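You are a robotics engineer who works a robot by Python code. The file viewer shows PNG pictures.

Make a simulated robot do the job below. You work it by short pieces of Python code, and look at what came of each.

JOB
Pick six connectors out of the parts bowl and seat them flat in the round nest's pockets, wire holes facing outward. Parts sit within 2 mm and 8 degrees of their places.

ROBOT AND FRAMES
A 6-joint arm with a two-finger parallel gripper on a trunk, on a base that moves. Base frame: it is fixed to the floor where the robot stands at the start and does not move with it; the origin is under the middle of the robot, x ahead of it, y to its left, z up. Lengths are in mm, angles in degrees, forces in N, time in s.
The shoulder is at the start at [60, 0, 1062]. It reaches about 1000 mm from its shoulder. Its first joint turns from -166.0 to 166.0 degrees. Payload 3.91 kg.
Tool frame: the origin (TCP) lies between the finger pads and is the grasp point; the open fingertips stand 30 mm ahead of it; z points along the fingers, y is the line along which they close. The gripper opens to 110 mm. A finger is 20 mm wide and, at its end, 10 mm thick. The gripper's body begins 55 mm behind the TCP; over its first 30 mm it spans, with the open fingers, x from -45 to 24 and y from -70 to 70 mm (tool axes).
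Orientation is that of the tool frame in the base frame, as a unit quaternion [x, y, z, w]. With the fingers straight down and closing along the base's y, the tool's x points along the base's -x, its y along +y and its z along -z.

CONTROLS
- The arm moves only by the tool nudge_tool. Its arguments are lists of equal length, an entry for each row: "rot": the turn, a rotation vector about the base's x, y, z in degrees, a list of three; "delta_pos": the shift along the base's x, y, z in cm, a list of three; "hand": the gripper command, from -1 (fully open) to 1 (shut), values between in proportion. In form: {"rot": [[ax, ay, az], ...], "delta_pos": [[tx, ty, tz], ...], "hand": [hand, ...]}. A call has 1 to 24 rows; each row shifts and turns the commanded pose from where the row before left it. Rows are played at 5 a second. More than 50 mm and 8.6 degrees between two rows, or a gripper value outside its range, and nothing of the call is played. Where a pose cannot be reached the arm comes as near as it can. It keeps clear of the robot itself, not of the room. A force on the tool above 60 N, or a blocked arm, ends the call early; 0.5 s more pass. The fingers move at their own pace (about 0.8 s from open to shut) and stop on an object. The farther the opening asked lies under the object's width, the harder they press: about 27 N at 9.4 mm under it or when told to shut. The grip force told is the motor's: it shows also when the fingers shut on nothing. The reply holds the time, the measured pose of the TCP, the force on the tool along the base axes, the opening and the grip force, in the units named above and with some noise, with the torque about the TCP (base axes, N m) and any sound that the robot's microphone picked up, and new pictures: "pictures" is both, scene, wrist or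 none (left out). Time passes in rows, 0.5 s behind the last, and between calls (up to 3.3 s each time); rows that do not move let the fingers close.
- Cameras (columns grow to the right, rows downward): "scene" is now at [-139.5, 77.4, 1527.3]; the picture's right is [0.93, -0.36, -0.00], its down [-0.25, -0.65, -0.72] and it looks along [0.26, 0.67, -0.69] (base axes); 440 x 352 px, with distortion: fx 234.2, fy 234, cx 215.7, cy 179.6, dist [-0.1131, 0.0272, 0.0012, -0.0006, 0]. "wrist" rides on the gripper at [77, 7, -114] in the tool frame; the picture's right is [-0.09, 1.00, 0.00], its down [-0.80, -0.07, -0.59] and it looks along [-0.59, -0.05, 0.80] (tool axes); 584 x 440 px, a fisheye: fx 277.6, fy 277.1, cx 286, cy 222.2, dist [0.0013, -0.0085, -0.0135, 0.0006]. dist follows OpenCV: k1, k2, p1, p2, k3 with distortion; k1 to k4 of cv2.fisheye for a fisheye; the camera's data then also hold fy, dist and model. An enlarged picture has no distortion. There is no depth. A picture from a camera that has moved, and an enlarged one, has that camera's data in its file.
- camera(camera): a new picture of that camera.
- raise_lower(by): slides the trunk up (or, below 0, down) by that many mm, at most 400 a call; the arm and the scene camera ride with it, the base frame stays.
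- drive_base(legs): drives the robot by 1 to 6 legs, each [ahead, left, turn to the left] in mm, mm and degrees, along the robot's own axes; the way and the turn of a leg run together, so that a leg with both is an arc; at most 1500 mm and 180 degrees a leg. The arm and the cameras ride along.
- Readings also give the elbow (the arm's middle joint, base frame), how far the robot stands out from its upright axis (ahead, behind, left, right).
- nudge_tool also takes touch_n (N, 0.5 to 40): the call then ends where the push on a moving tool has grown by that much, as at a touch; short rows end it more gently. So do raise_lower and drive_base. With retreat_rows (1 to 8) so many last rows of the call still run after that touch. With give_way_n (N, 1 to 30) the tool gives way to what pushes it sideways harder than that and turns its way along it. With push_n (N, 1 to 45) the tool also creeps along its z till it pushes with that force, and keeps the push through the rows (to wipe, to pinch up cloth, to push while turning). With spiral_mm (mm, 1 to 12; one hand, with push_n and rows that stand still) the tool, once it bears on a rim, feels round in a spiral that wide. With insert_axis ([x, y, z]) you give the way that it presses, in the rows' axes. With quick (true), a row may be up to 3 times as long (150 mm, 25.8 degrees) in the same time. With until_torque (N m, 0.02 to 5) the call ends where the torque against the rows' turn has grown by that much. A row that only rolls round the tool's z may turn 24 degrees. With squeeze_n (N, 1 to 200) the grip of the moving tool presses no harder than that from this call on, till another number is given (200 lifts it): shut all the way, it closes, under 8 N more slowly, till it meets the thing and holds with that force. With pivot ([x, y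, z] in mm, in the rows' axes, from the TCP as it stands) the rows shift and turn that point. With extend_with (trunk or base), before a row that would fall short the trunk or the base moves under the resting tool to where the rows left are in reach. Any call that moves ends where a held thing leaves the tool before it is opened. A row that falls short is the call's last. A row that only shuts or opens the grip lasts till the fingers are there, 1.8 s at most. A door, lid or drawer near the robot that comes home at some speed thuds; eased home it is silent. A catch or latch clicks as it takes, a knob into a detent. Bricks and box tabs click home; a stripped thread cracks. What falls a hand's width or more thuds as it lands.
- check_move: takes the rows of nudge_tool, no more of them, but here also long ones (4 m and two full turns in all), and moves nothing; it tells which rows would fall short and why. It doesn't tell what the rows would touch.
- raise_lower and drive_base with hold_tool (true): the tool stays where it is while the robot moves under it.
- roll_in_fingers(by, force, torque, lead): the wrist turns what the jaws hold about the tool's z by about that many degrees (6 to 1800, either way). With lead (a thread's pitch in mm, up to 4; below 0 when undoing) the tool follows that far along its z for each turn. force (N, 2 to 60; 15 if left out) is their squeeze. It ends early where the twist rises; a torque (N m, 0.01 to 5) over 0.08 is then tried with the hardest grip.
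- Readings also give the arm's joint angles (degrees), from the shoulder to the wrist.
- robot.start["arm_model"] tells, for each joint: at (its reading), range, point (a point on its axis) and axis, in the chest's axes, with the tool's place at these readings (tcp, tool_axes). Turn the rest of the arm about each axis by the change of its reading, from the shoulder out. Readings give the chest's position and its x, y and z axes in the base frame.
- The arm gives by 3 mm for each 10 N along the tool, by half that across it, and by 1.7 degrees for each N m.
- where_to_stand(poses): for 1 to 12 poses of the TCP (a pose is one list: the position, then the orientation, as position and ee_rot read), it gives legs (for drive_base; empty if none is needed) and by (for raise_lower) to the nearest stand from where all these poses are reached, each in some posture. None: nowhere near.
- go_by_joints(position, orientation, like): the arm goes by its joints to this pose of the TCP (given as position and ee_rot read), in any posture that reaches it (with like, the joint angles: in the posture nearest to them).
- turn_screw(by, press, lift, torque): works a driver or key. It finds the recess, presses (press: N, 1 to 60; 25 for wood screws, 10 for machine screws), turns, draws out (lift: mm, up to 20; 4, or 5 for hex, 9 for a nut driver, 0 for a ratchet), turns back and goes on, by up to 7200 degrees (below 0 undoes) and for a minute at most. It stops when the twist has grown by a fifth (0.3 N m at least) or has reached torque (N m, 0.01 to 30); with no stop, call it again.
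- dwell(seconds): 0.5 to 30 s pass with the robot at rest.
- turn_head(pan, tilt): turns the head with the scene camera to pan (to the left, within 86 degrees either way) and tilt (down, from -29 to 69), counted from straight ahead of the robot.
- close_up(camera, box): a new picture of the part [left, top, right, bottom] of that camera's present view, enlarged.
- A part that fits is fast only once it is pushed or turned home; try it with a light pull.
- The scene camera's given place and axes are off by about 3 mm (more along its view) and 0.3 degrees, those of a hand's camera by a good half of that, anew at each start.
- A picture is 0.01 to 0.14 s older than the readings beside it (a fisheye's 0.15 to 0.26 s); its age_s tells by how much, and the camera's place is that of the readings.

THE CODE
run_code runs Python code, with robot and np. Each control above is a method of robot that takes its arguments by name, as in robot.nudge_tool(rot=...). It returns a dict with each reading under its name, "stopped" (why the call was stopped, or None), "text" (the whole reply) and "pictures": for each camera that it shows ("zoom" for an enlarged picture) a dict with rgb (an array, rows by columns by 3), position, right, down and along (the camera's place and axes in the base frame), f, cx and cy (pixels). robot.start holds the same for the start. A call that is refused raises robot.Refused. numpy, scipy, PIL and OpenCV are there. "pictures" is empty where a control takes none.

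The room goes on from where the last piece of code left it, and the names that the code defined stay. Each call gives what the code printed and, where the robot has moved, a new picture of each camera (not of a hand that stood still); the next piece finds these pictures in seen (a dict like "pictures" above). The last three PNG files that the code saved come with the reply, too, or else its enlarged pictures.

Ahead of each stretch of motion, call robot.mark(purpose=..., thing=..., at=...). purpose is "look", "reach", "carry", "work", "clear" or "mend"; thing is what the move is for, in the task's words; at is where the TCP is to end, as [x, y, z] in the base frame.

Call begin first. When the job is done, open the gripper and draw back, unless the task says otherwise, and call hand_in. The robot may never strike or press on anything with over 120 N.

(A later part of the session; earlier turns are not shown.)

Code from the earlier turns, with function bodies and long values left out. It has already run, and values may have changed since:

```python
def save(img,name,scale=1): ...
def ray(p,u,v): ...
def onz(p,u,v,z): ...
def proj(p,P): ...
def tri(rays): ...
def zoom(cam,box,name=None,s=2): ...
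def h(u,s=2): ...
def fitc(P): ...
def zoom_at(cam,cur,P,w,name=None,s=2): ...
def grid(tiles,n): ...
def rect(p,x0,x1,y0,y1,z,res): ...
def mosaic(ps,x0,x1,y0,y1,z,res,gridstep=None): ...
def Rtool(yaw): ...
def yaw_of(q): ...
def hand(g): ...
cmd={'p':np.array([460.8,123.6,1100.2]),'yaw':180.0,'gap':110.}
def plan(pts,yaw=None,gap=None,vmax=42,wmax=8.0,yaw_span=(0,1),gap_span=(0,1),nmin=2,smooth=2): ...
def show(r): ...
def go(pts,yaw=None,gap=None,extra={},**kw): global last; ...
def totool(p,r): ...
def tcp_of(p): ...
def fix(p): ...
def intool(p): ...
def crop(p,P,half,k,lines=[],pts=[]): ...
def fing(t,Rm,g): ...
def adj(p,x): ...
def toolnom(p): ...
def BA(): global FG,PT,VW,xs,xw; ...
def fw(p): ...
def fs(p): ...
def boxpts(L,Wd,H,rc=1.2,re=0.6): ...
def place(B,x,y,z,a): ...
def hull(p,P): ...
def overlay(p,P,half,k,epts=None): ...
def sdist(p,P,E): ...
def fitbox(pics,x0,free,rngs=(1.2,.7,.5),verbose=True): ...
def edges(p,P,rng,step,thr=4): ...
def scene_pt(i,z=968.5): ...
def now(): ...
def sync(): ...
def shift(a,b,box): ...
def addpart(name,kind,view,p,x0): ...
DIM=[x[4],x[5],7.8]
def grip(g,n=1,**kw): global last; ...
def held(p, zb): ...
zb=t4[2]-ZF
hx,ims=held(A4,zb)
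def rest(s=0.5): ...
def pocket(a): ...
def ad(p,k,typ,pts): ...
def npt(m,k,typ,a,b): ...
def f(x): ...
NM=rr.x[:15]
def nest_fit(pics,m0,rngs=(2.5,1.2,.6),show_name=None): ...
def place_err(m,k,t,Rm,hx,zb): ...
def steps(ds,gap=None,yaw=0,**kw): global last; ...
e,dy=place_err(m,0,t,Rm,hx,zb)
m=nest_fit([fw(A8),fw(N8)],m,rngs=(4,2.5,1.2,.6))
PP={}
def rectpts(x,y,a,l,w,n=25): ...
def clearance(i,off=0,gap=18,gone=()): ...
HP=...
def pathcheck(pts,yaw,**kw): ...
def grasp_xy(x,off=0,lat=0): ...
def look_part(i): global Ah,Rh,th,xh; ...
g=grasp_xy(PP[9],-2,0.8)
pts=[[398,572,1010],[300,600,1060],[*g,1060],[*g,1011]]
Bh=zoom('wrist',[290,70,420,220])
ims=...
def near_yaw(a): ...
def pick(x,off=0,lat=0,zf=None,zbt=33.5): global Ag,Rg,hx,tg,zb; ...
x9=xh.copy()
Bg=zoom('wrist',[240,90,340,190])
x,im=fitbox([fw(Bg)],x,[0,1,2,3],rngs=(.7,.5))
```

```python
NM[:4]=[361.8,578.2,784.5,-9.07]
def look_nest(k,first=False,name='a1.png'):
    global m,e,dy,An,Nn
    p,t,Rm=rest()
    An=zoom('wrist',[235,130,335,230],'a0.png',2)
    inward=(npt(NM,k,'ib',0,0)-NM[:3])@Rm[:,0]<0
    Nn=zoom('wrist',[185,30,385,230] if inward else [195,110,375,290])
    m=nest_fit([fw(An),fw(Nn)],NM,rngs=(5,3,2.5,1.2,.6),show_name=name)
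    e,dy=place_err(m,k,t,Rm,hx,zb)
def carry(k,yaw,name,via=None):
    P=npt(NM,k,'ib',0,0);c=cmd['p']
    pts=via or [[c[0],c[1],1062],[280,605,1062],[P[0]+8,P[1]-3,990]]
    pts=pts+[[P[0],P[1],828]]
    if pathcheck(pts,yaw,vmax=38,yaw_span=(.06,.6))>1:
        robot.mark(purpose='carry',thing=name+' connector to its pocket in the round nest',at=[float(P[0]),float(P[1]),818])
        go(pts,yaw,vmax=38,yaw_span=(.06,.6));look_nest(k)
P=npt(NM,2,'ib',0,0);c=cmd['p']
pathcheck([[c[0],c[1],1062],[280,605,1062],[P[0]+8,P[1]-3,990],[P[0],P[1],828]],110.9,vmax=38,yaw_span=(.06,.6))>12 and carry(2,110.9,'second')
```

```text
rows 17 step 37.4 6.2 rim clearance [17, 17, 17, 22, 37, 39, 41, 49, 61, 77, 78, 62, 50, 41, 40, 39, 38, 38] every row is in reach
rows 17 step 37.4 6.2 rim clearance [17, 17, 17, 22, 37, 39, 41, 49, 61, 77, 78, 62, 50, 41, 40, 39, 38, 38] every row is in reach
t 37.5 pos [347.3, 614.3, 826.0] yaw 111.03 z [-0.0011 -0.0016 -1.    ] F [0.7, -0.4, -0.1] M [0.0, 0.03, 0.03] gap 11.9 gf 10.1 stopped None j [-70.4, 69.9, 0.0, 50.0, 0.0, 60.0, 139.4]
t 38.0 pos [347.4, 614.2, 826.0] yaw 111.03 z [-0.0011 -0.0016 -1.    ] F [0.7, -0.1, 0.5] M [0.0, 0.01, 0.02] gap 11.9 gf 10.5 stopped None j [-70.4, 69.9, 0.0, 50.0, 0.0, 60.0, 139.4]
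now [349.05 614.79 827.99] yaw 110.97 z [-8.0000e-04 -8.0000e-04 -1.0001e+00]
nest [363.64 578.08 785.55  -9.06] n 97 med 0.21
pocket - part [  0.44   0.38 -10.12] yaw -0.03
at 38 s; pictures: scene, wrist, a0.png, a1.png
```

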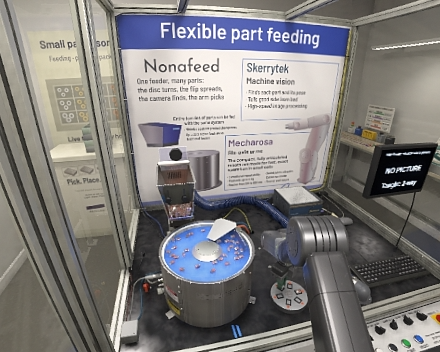

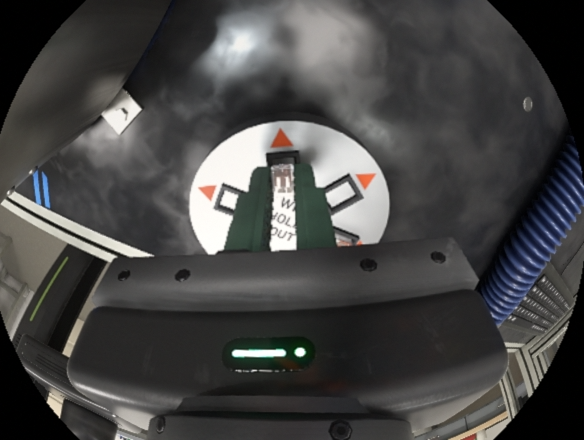

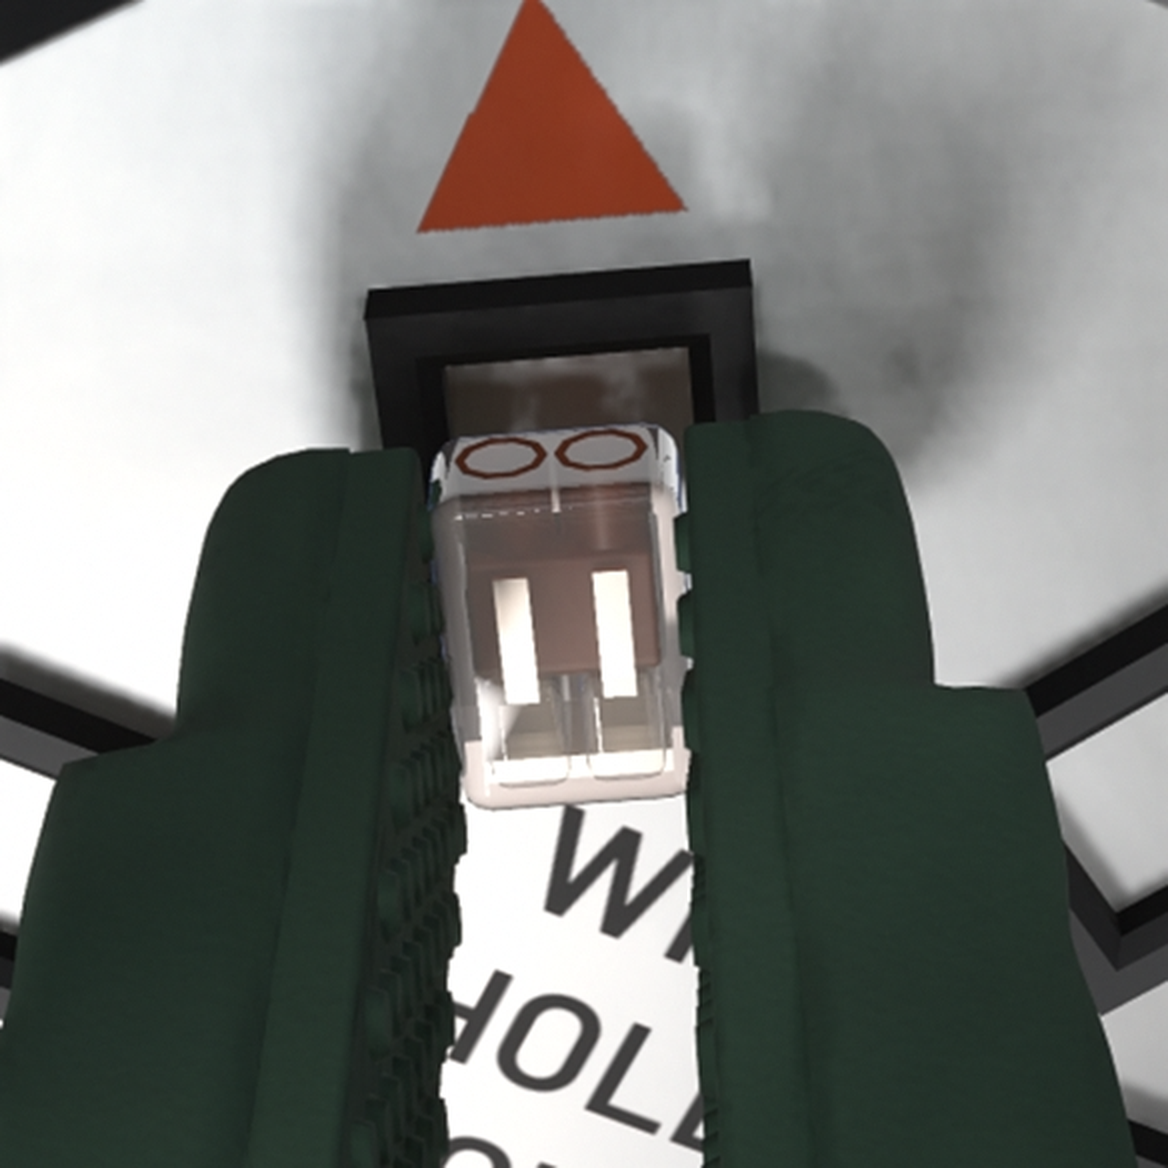

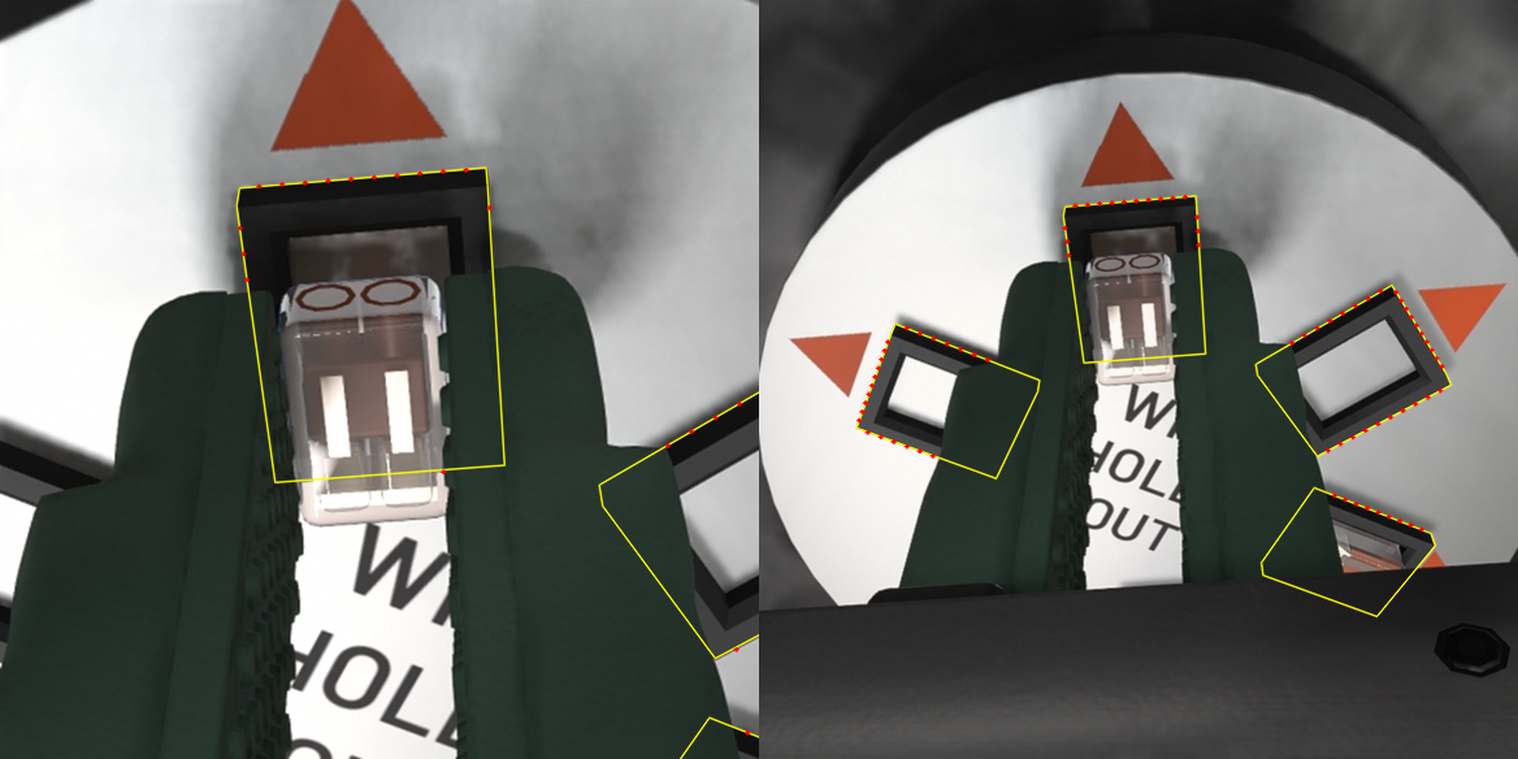

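```python
def insert(k,extra=1.6,touch=5):
    d=-e[2]-max(0,33.62-zb)+extra
    w=np.array([.16,.24,.2,.15,.13,.12]);lat=np.array([.5,.4,.1,0,0,0])
    r=steps(np.c_[lat*e[0],lat*e[1],-w*d],yaw=dy if abs(dy)>.5 else 0,touch_n=touch)
    look_nest(k);print('tips over floor',round(-e[2]+zb-30,2))
insert(2)
```

```text
t 40.0 pos [349.0, 614.5, 817.1] yaw 111.03 z [-0.0011 -0.0016 -1.    ] F [0.1, -0.8, 0.2] M [-0.02, -0.04, -0.01] gap 11.9 gf 9.9 stopped stopped in row 6: the force on the tool changed by as much as was asked; the commanded pose now lies on the row's line, as far along as the tool got j [-70.3, 70.8, 0.0, 49.8, 0.0, 59.4, 139.4]
t 40.5 pos [348.9, 614.5, 817.1] yaw 111.03 z [-0.0011 -0.0016 -1.    ] F [-0.3, -0.3, -0.6] M [-0.03, -0.02, -0.01] gap 11.9 gf 10.3 stopped None j [-70.3, 70.8, 0.0, 49.8, 0.0, 59.4, 139.4]
now [348.98 614.77 818.56] yaw 110.90 z [ 2.0e-04 -2.5e-03 -1.0e+00]
nest [363.13 577.72 784.94  -9.07] n 93 med 0.02
pocket - part [-0.03  0.1  -1.3 ] yaw 0.03
tips over floor 3.62
at 41 s; pictures: scene, wrist, a0.png, a1.png
```

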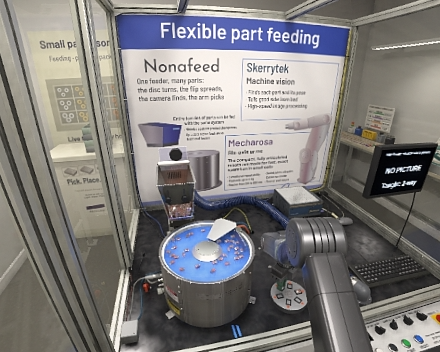

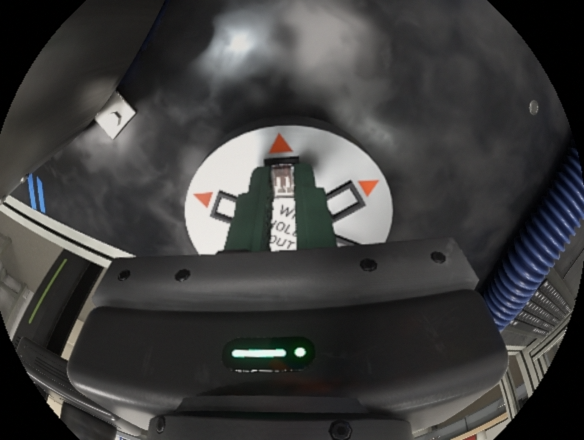

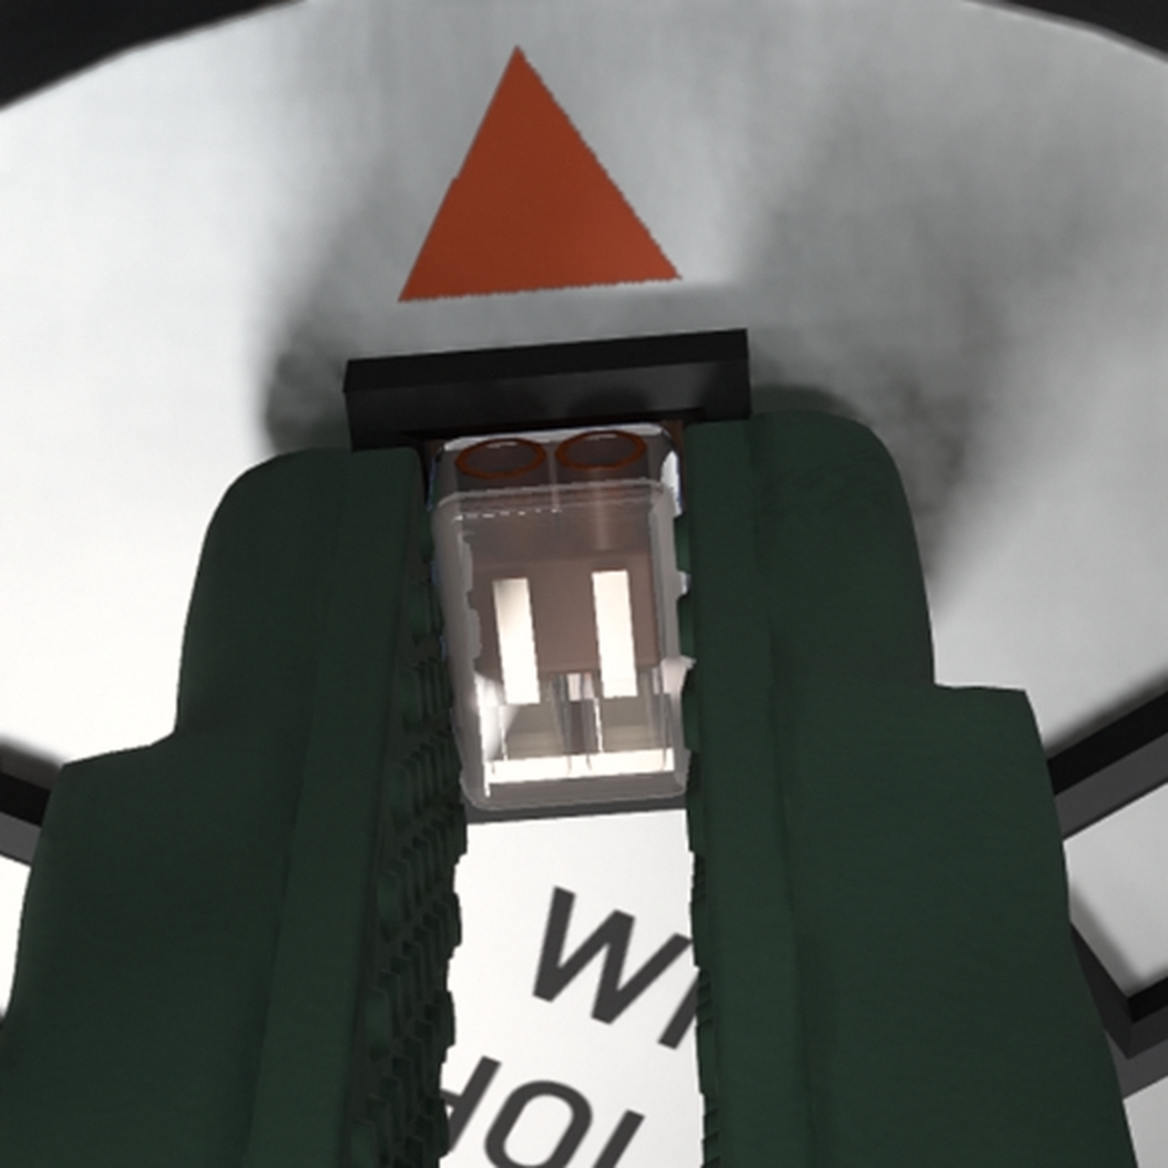

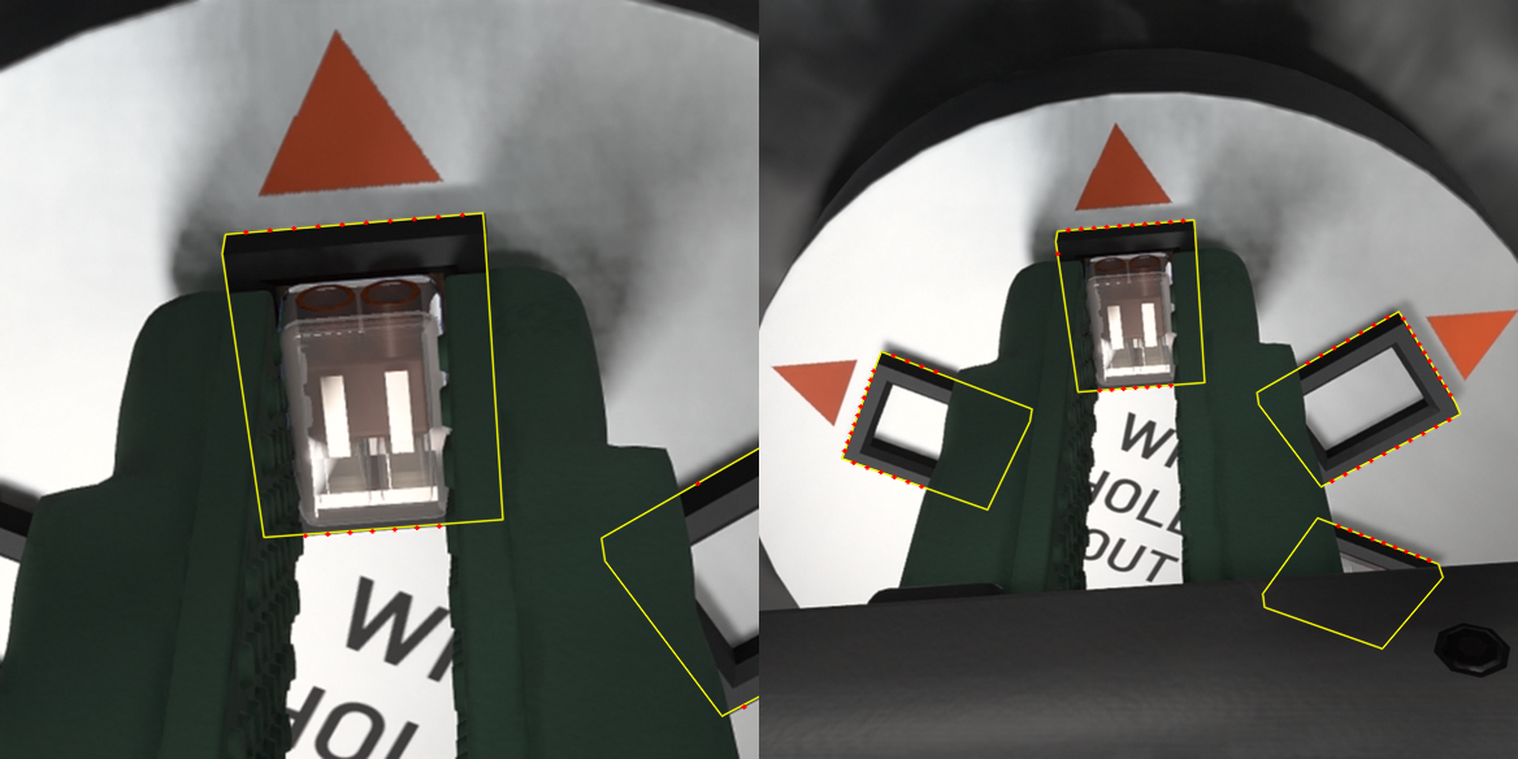

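```python
def release(name,up=(3,8,11,8)):
    global last
    c=cmd['p'];robot.mark(purpose='clear',thing=name+' connector in its pocket',at=[float(c[0]),float(c[1]),float(c[2]+sum(up))])
    steps([[0,0,0]]+[[0,0,u] for u in up],gap=18)
    zoom('wrist',[240,115,330,205],'a2.png',1.2)
def reach(i,yaw,name,off=0,lat=0,zh=1011,minc=12,yaw_span=(.2,.9)):
    g=grasp_xy(PP[i],off,lat);c=cmd['p']
    pts=[[c[0]+5,c[1],1010],[290,615,1062],[*g,1062],[*g,zh]]
    if pathcheck(pts,yaw,yaw_span=yaw_span)>minc:
        robot.mark(purpose='reach',thing=name+' connector in the parts bowl',at=[float(g[0]),float(g[1]),997])
        go(pts,yaw,yaw_span=yaw_span);look_part(i)
PP[8]=np.array([124.3,651.2,964.5,180.6])
release('second')
reach(8,180.6,'third',0,0.5)
```

```text
t 42.4 pos [348.4, 616.0, 847.6] yaw 111.03 z [-6.0e-04 -4.4e-03 -1.0e+00] F [-0.8, -0.3, -0.7] M [-0.03, -0.04, 0.02] gap 17.8 gf 0.1 stopped None j [-70.4, 68.3, 0.0, 49.8, 0.0, 62.0, 139.4]
rows 18 step 34.6 7.9 rim clearance [40, 40, 40, 40, 42, 55, 69, 86, 88, 72, 56, 43, 41, 44, 44, 40, 33, 32, 32] every row is in reach
t 47.0 pos [125.6, 652.3, 1006.8] yaw -179.43 z [-0.002 -0.002 -1.   ] F [-0.9, 1.2, 1.0] M [-0.01, 0.01, 0.04] gap 17.8 gf 0.0 stopped None j [-90.0, 53.6, 0.0, 51.6, 0.1, 74.8, 89.3]
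t 47.6 pos [125.7, 652.0, 1007.1] yaw -179.43 z [-0.002 -0.002 -1.   ] F [-1.2, -0.3, -0.8] M [-0.01, 0.0, 0.02] gap 17.8 gf 0.1 stopped None j [-90.0, 53.6, 0.0, 51.7, 0.1, 74.8, 89.3]
now [ 124.07  653.09 1009.  ] yaw 180.59 z [-7.0000e-04 -6.0000e-04 -1.0001e+00]
[123.31 651.15 964.5  180.48  17.91  12.43   7.8 ] n 33 med 0.12
[123.43 651.14 964.24 180.48  17.91  12.43   7.8 ] n 33 med 0.15
part - tcp [ -0.64  -1.95 -44.76]
at 48 s; pictures: scene, wrist, a2.png, a0.png, a1.png
```

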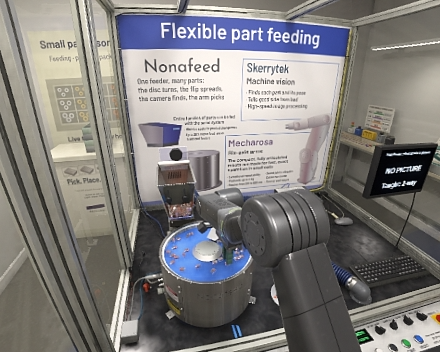

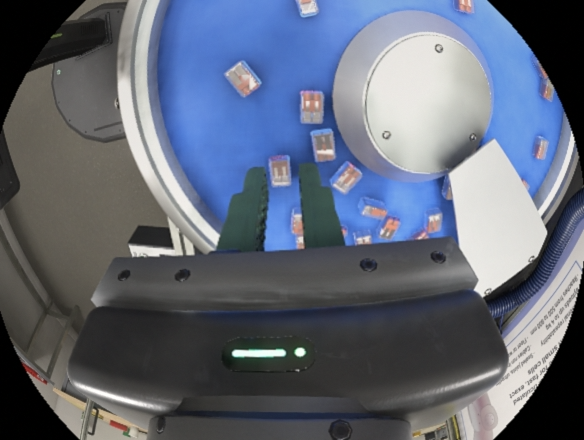

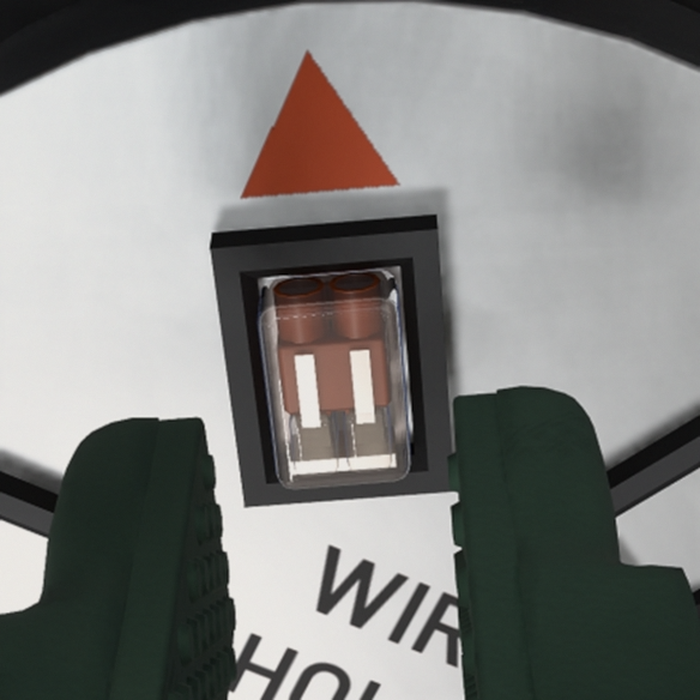

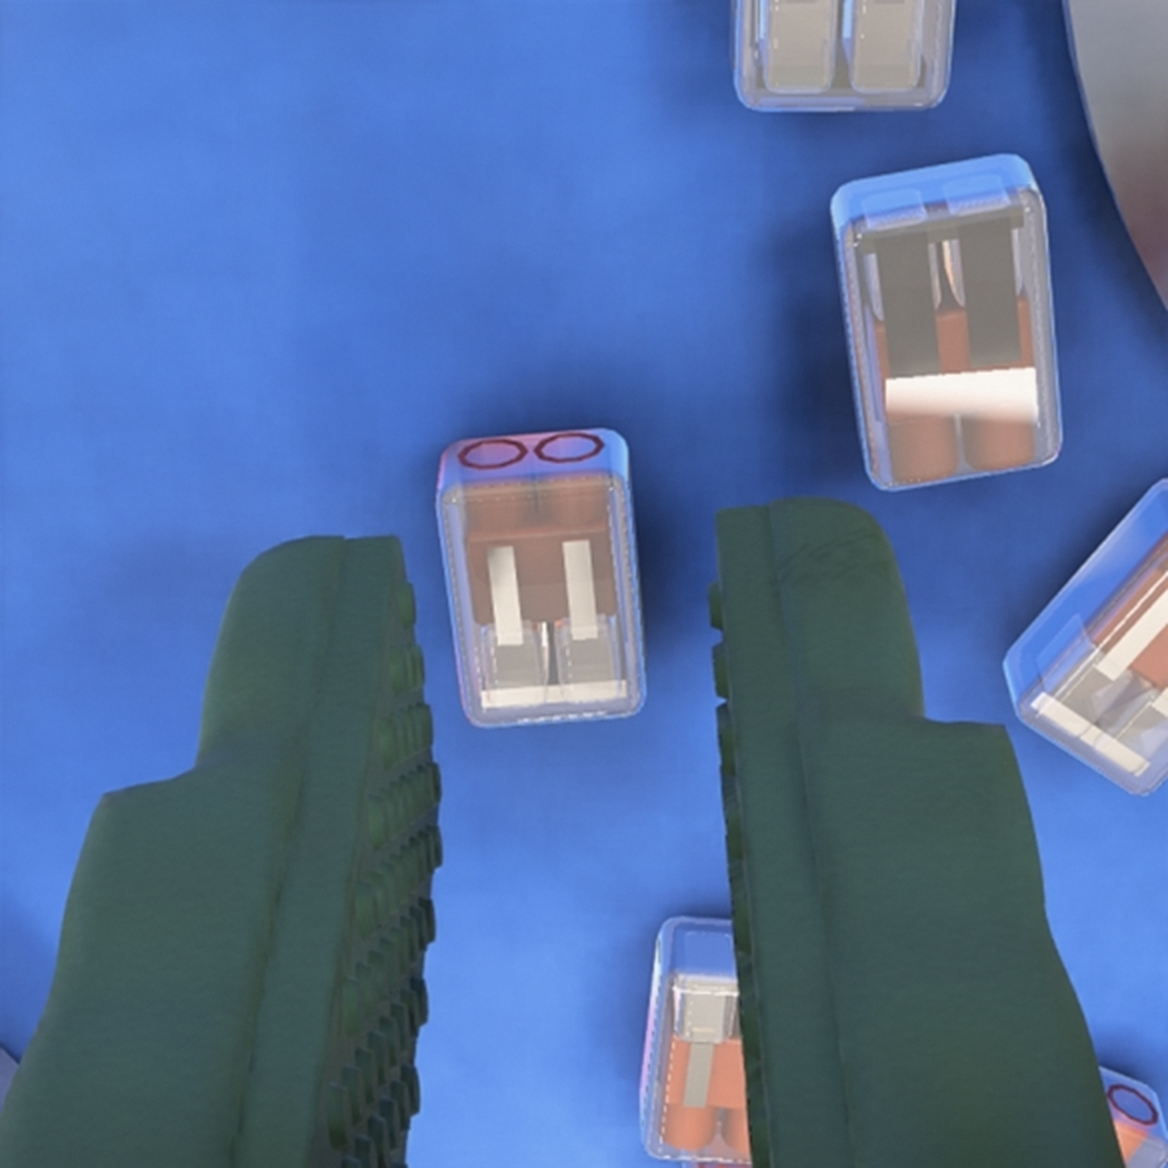

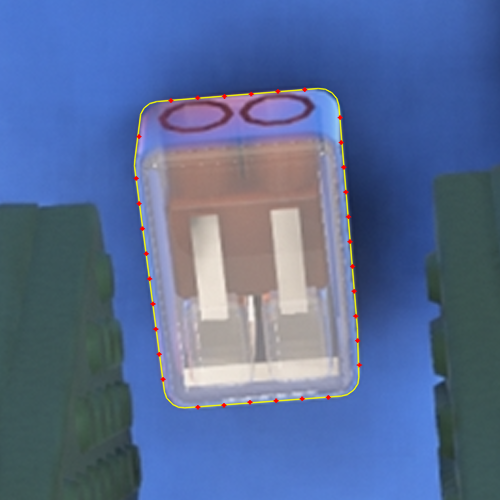

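```python
def neighbour(i):
    cur=fw(robot.camera(camera='wrist')['pictures']['wrist'])
    B=zoom_at('wrist',cur,PP[i][:3],100)
    x,im=fitbox([fw(B)],list(PP[i])+DIM,[0,1,3],rngs=(3.5,2.5,1.5,1,.7,.5),verbose=False)
    x,im=fitbox([fw(B)],x,[0,1,2,3],rngs=(.7,.5));print('zb by neighbour',tg[2]-x[2]);return tg[2]-x[2]
x=xh.copy();x[:3]=[123.3,651.15,964.5]
if pick(x,-0.5,0.4): neighbour(6);neighbour(5)
```

```text
t 48.7 pos [124.4, 650.6, 997.5] yaw -179.43 z [-0.002 -0.002 -1.   ] F [-0.8, 0.3, -0.8] M [-0.01, 0.0, -0.01] gap 17.8 gf 0.0 stopped None j [-90.0, 53.8, 0.0, 53.0, 0.1, 73.2, 89.4]
t 49.7 pos [124.3, 650.3, 997.9] yaw -179.43 z [ 0.    -0.006 -1.   ] F [-0.5, 0.6, 0.5] M [0.01, 0.03, -0.01] gap 11.6 gf 11.3 stopped None j [-90.0, 53.8, 0.0, 52.9, 0.0, 73.4, 89.4]
now [124.54 650.1  999.37] yaw 180.74 z [-3.0e-04 -3.2e-03 -1.0e+00]
zb by reading 35.60061563232455 by camera 34.86524781946048
[ -0.34   0.   -35.6    0.13  17.91  12.43   7.8 ] n 15 med 0.61
[109.06 677.71 965.9    6.01  17.91  12.43   7.8 ] n 34 med 0.24
zb by neighbour 33.46696856263554
[ 85.52 671.64 965.95 176.08  17.91  12.43   7.8 ] n 35 med 0.21
zb by neighbour 33.41317090765949
at 50 s; pictures: scene, wrist, a0.png, a1.png
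```

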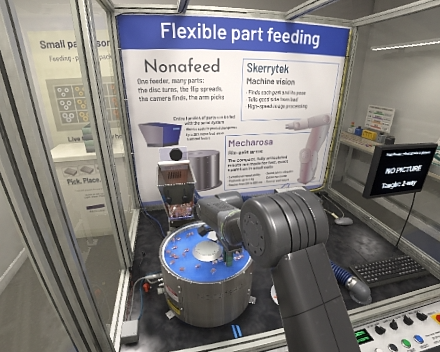

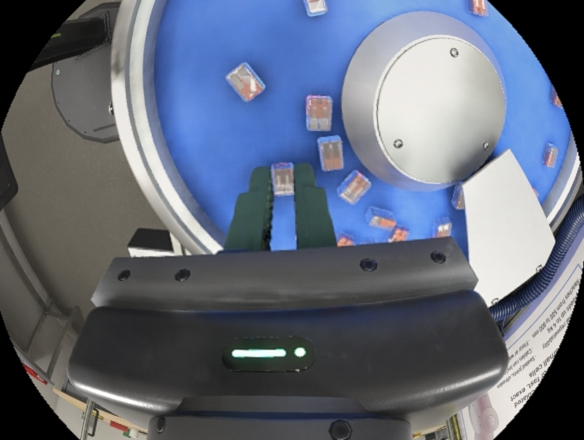

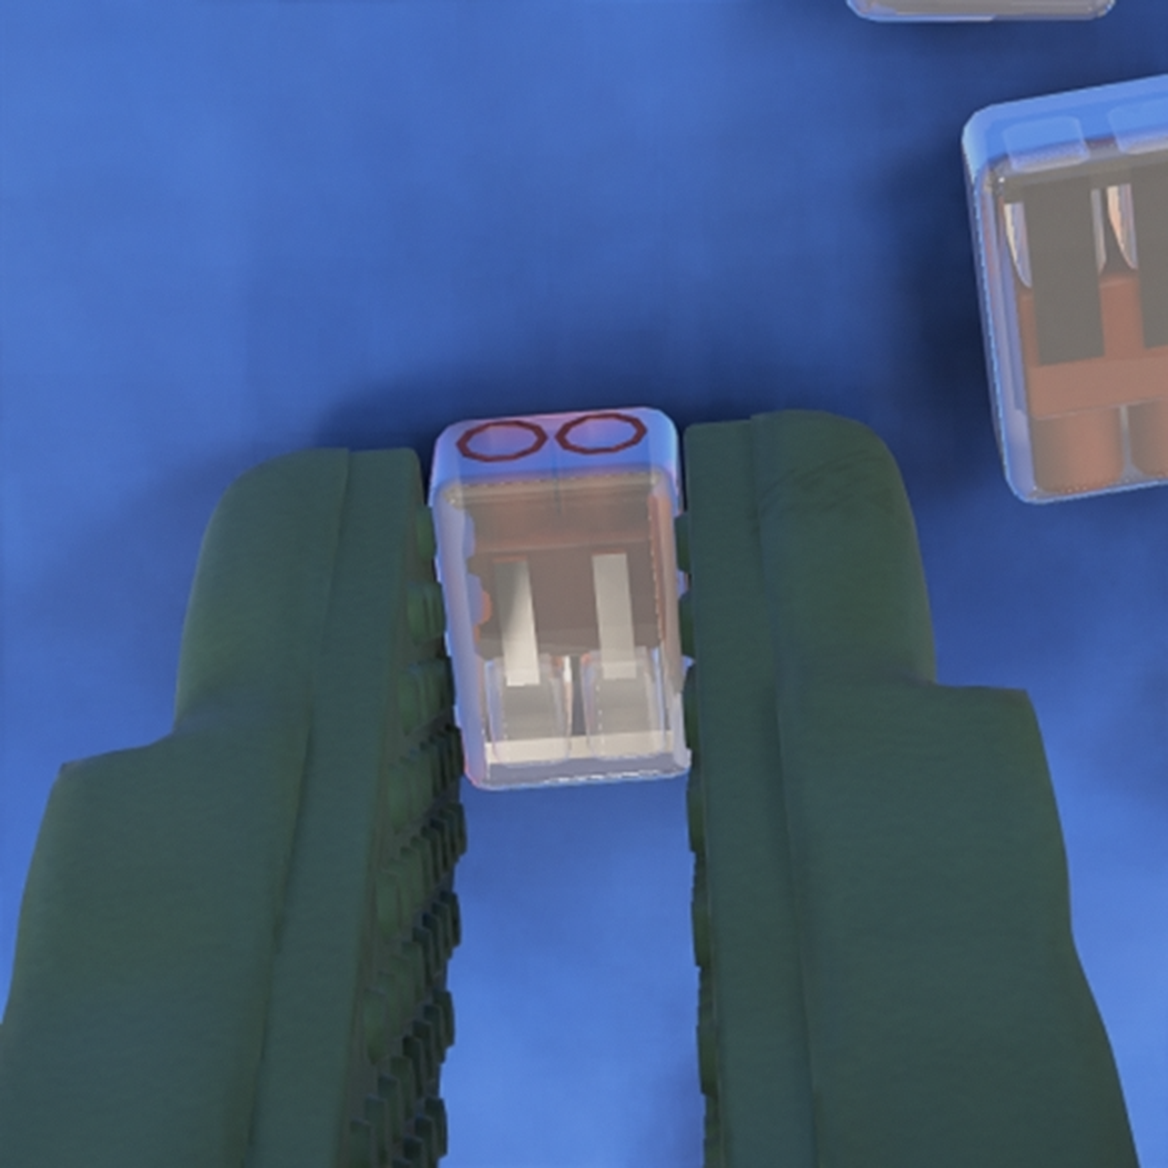

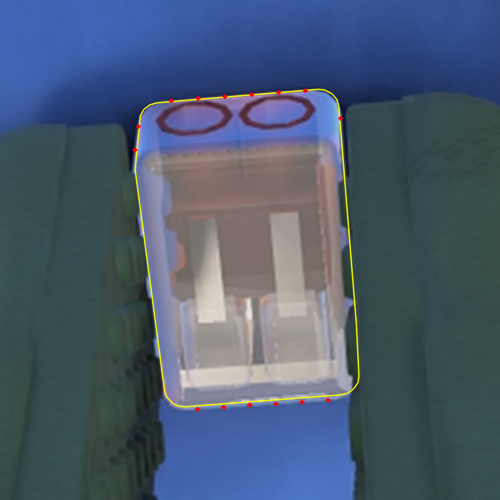

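```python
zb=33.6;hx,_=held(Ag,zb)
def carry(k,yaw,name,via=None,yaw_span=(.08,.75),minc=12):
    P=npt(NM,k,'ib',0,0)-Rtool(yaw).apply([hx[0],0,0]);c=cmd['p']
    pts=via or [[c[0],c[1],1062],[270,590,1062],[P[0]+8,P[1]-3,990]]
    pts=pts+[[P[0],P[1],828]]
    if pathcheck(pts,yaw,vmax=38,yaw_span=yaw_span)>minc:
        robot.mark(purpose='carry',thing=name+' connector to its pocket in the round nest',at=[float(P[0]),float(P[1]),818])
        go(pts,yaw,vmax=38,yaw_span=yaw_span);look_nest(k)
carry(4,230.9,'third')
```

```text
[  0.58   0.   -33.6   -0.47  17.91  12.43   7.8 ] n 14 med 0.06
rows 18 step 36.8 5.9 rim clearance [32, 32, 32, 35, 42, 43, 41, 44, 51, 72, 95, 83, 76, 76, 74, 73, 72, 72, 71] every row is in reach
t 53.6 pos [336.8, 547.2, 827.6] yaw -129.43 z [ 0.0034 -0.0072 -1.    ] F [-0.1, -0.6, -0.5] M [0.0, 0.0, -0.02] gap 11.6 gf 10.5 stopped None j [-69.3, 63.2, 0.0, 66.1, -0.3, 50.7, 18.9]
t 54.1 pos [336.9, 547.2, 827.9] yaw -129.43 z [ 0.0044 -0.0046 -1.    ] F [0.9, 0.9, 0.2] M [0.02, 0.0, 0.02] gap 11.6 gf 11.2 stopped None j [-69.3, 63.2, 0.0, 66.2, -0.3, 50.7, 18.9]
now [337.5  546.4  826.85] yaw 230.52 z [ 0.0023 -0.0045 -1.    ]
nest [362.9  576.64 784.02  -9.06] n 104 med 0.21
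pocket - part [ 0.56 -0.14 -9.23] yaw 0.42
at 54 s; pictures: scene, wrist, a0.png, a1.png
```

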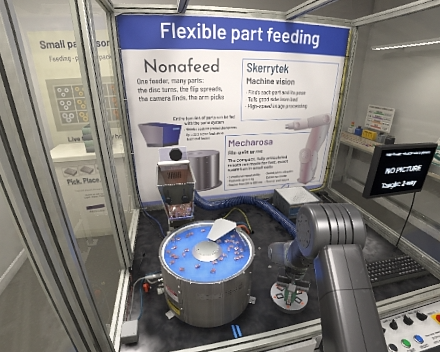

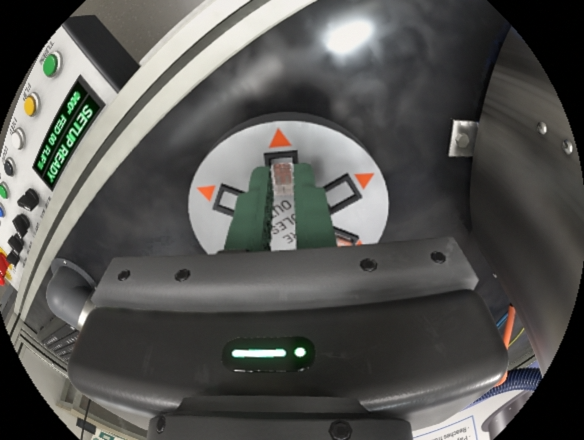

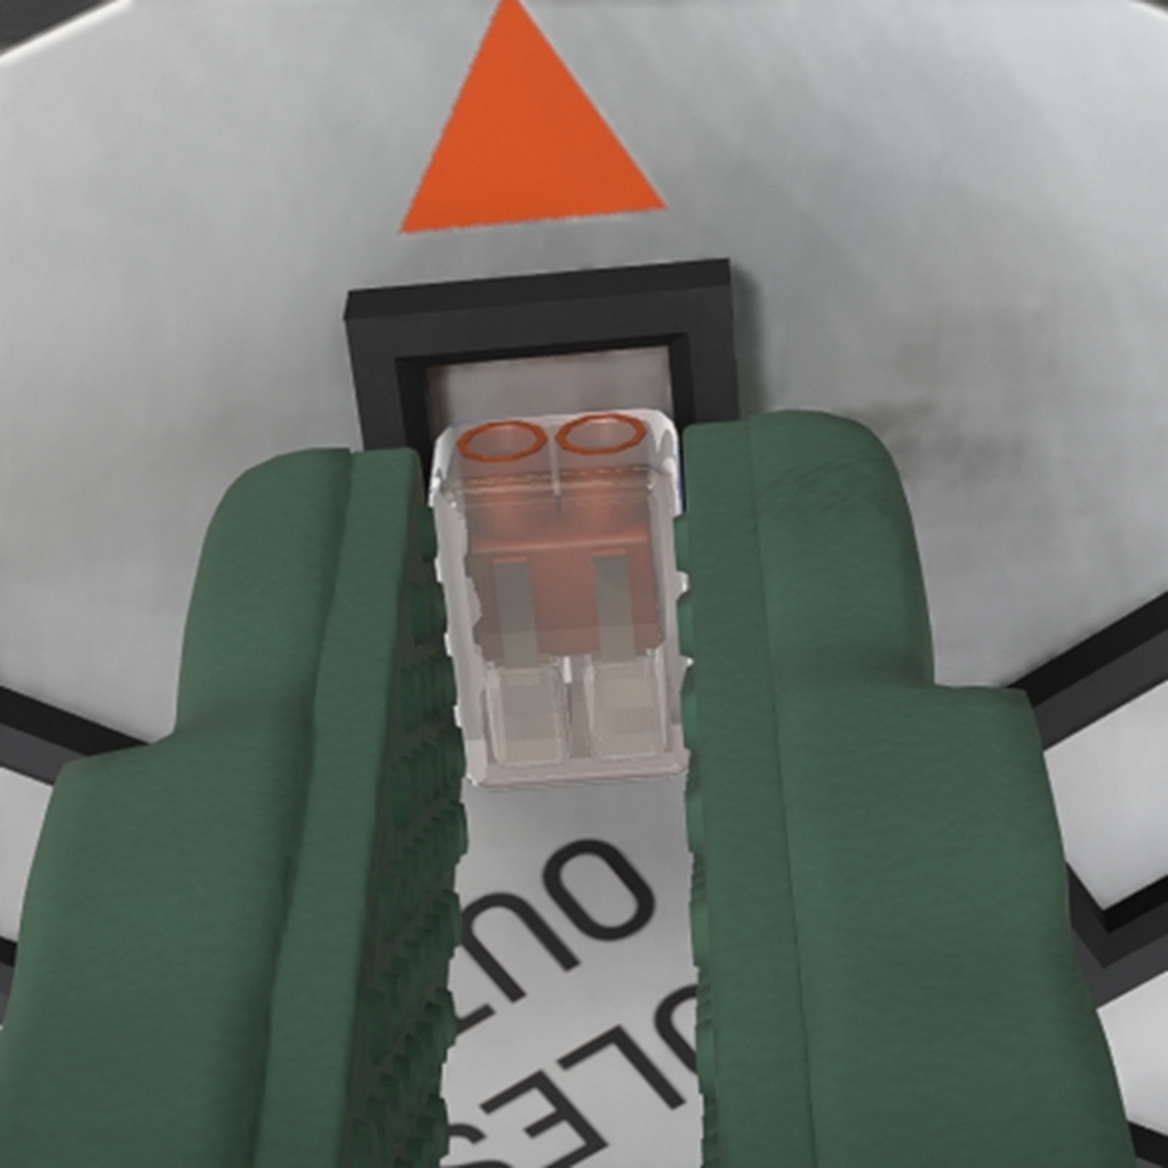

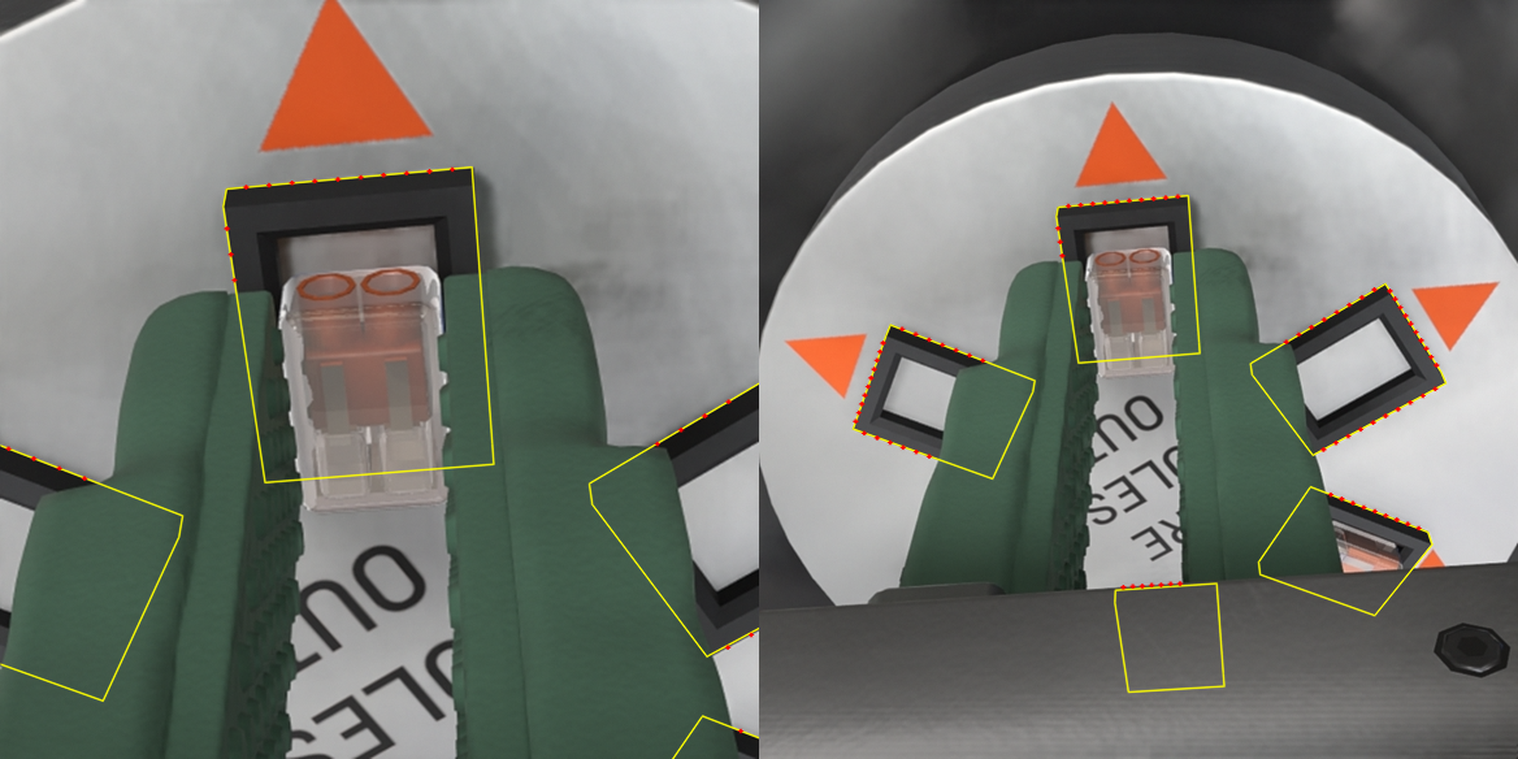

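```python
insert(4)
```

```text
t 55.5 pos [337.0, 546.7, 818.3] yaw -129.43 z [ 0.0044 -0.0046 -1.    ] F [0.0, -0.7, 2.5] M [0.0, -0.02, 0.02] gap 11.6 gf 10.7 stopped None j [-69.2, 64.1, 0.0, 66.1, -0.3, 49.9, 18.8]
t 56.0 pos [337.0, 546.7, 818.3] yaw -129.43 z [ 0.0044 -0.0046 -1.    ] F [0.5, -0.1, 2.9] M [-0.02, -0.02, 0.0] gap 11.6 gf 11.3 stopped None j [-69.2, 64.1, 0.0, 66.0, -0.3, 49.9, 18.9]
now [336.24 545.49 817.76] yaw 230.51 z [ 0.0017 -0.0036 -1.    ]
nest [361.03 576.05 783.84  -9.09] n 98 med 0.24
pocket - part [-0.05  0.16 -0.32] yaw 0.4
tips over floor 3.92
at 56 s; pictures: scene, wrist, a0.png, a1.png
```

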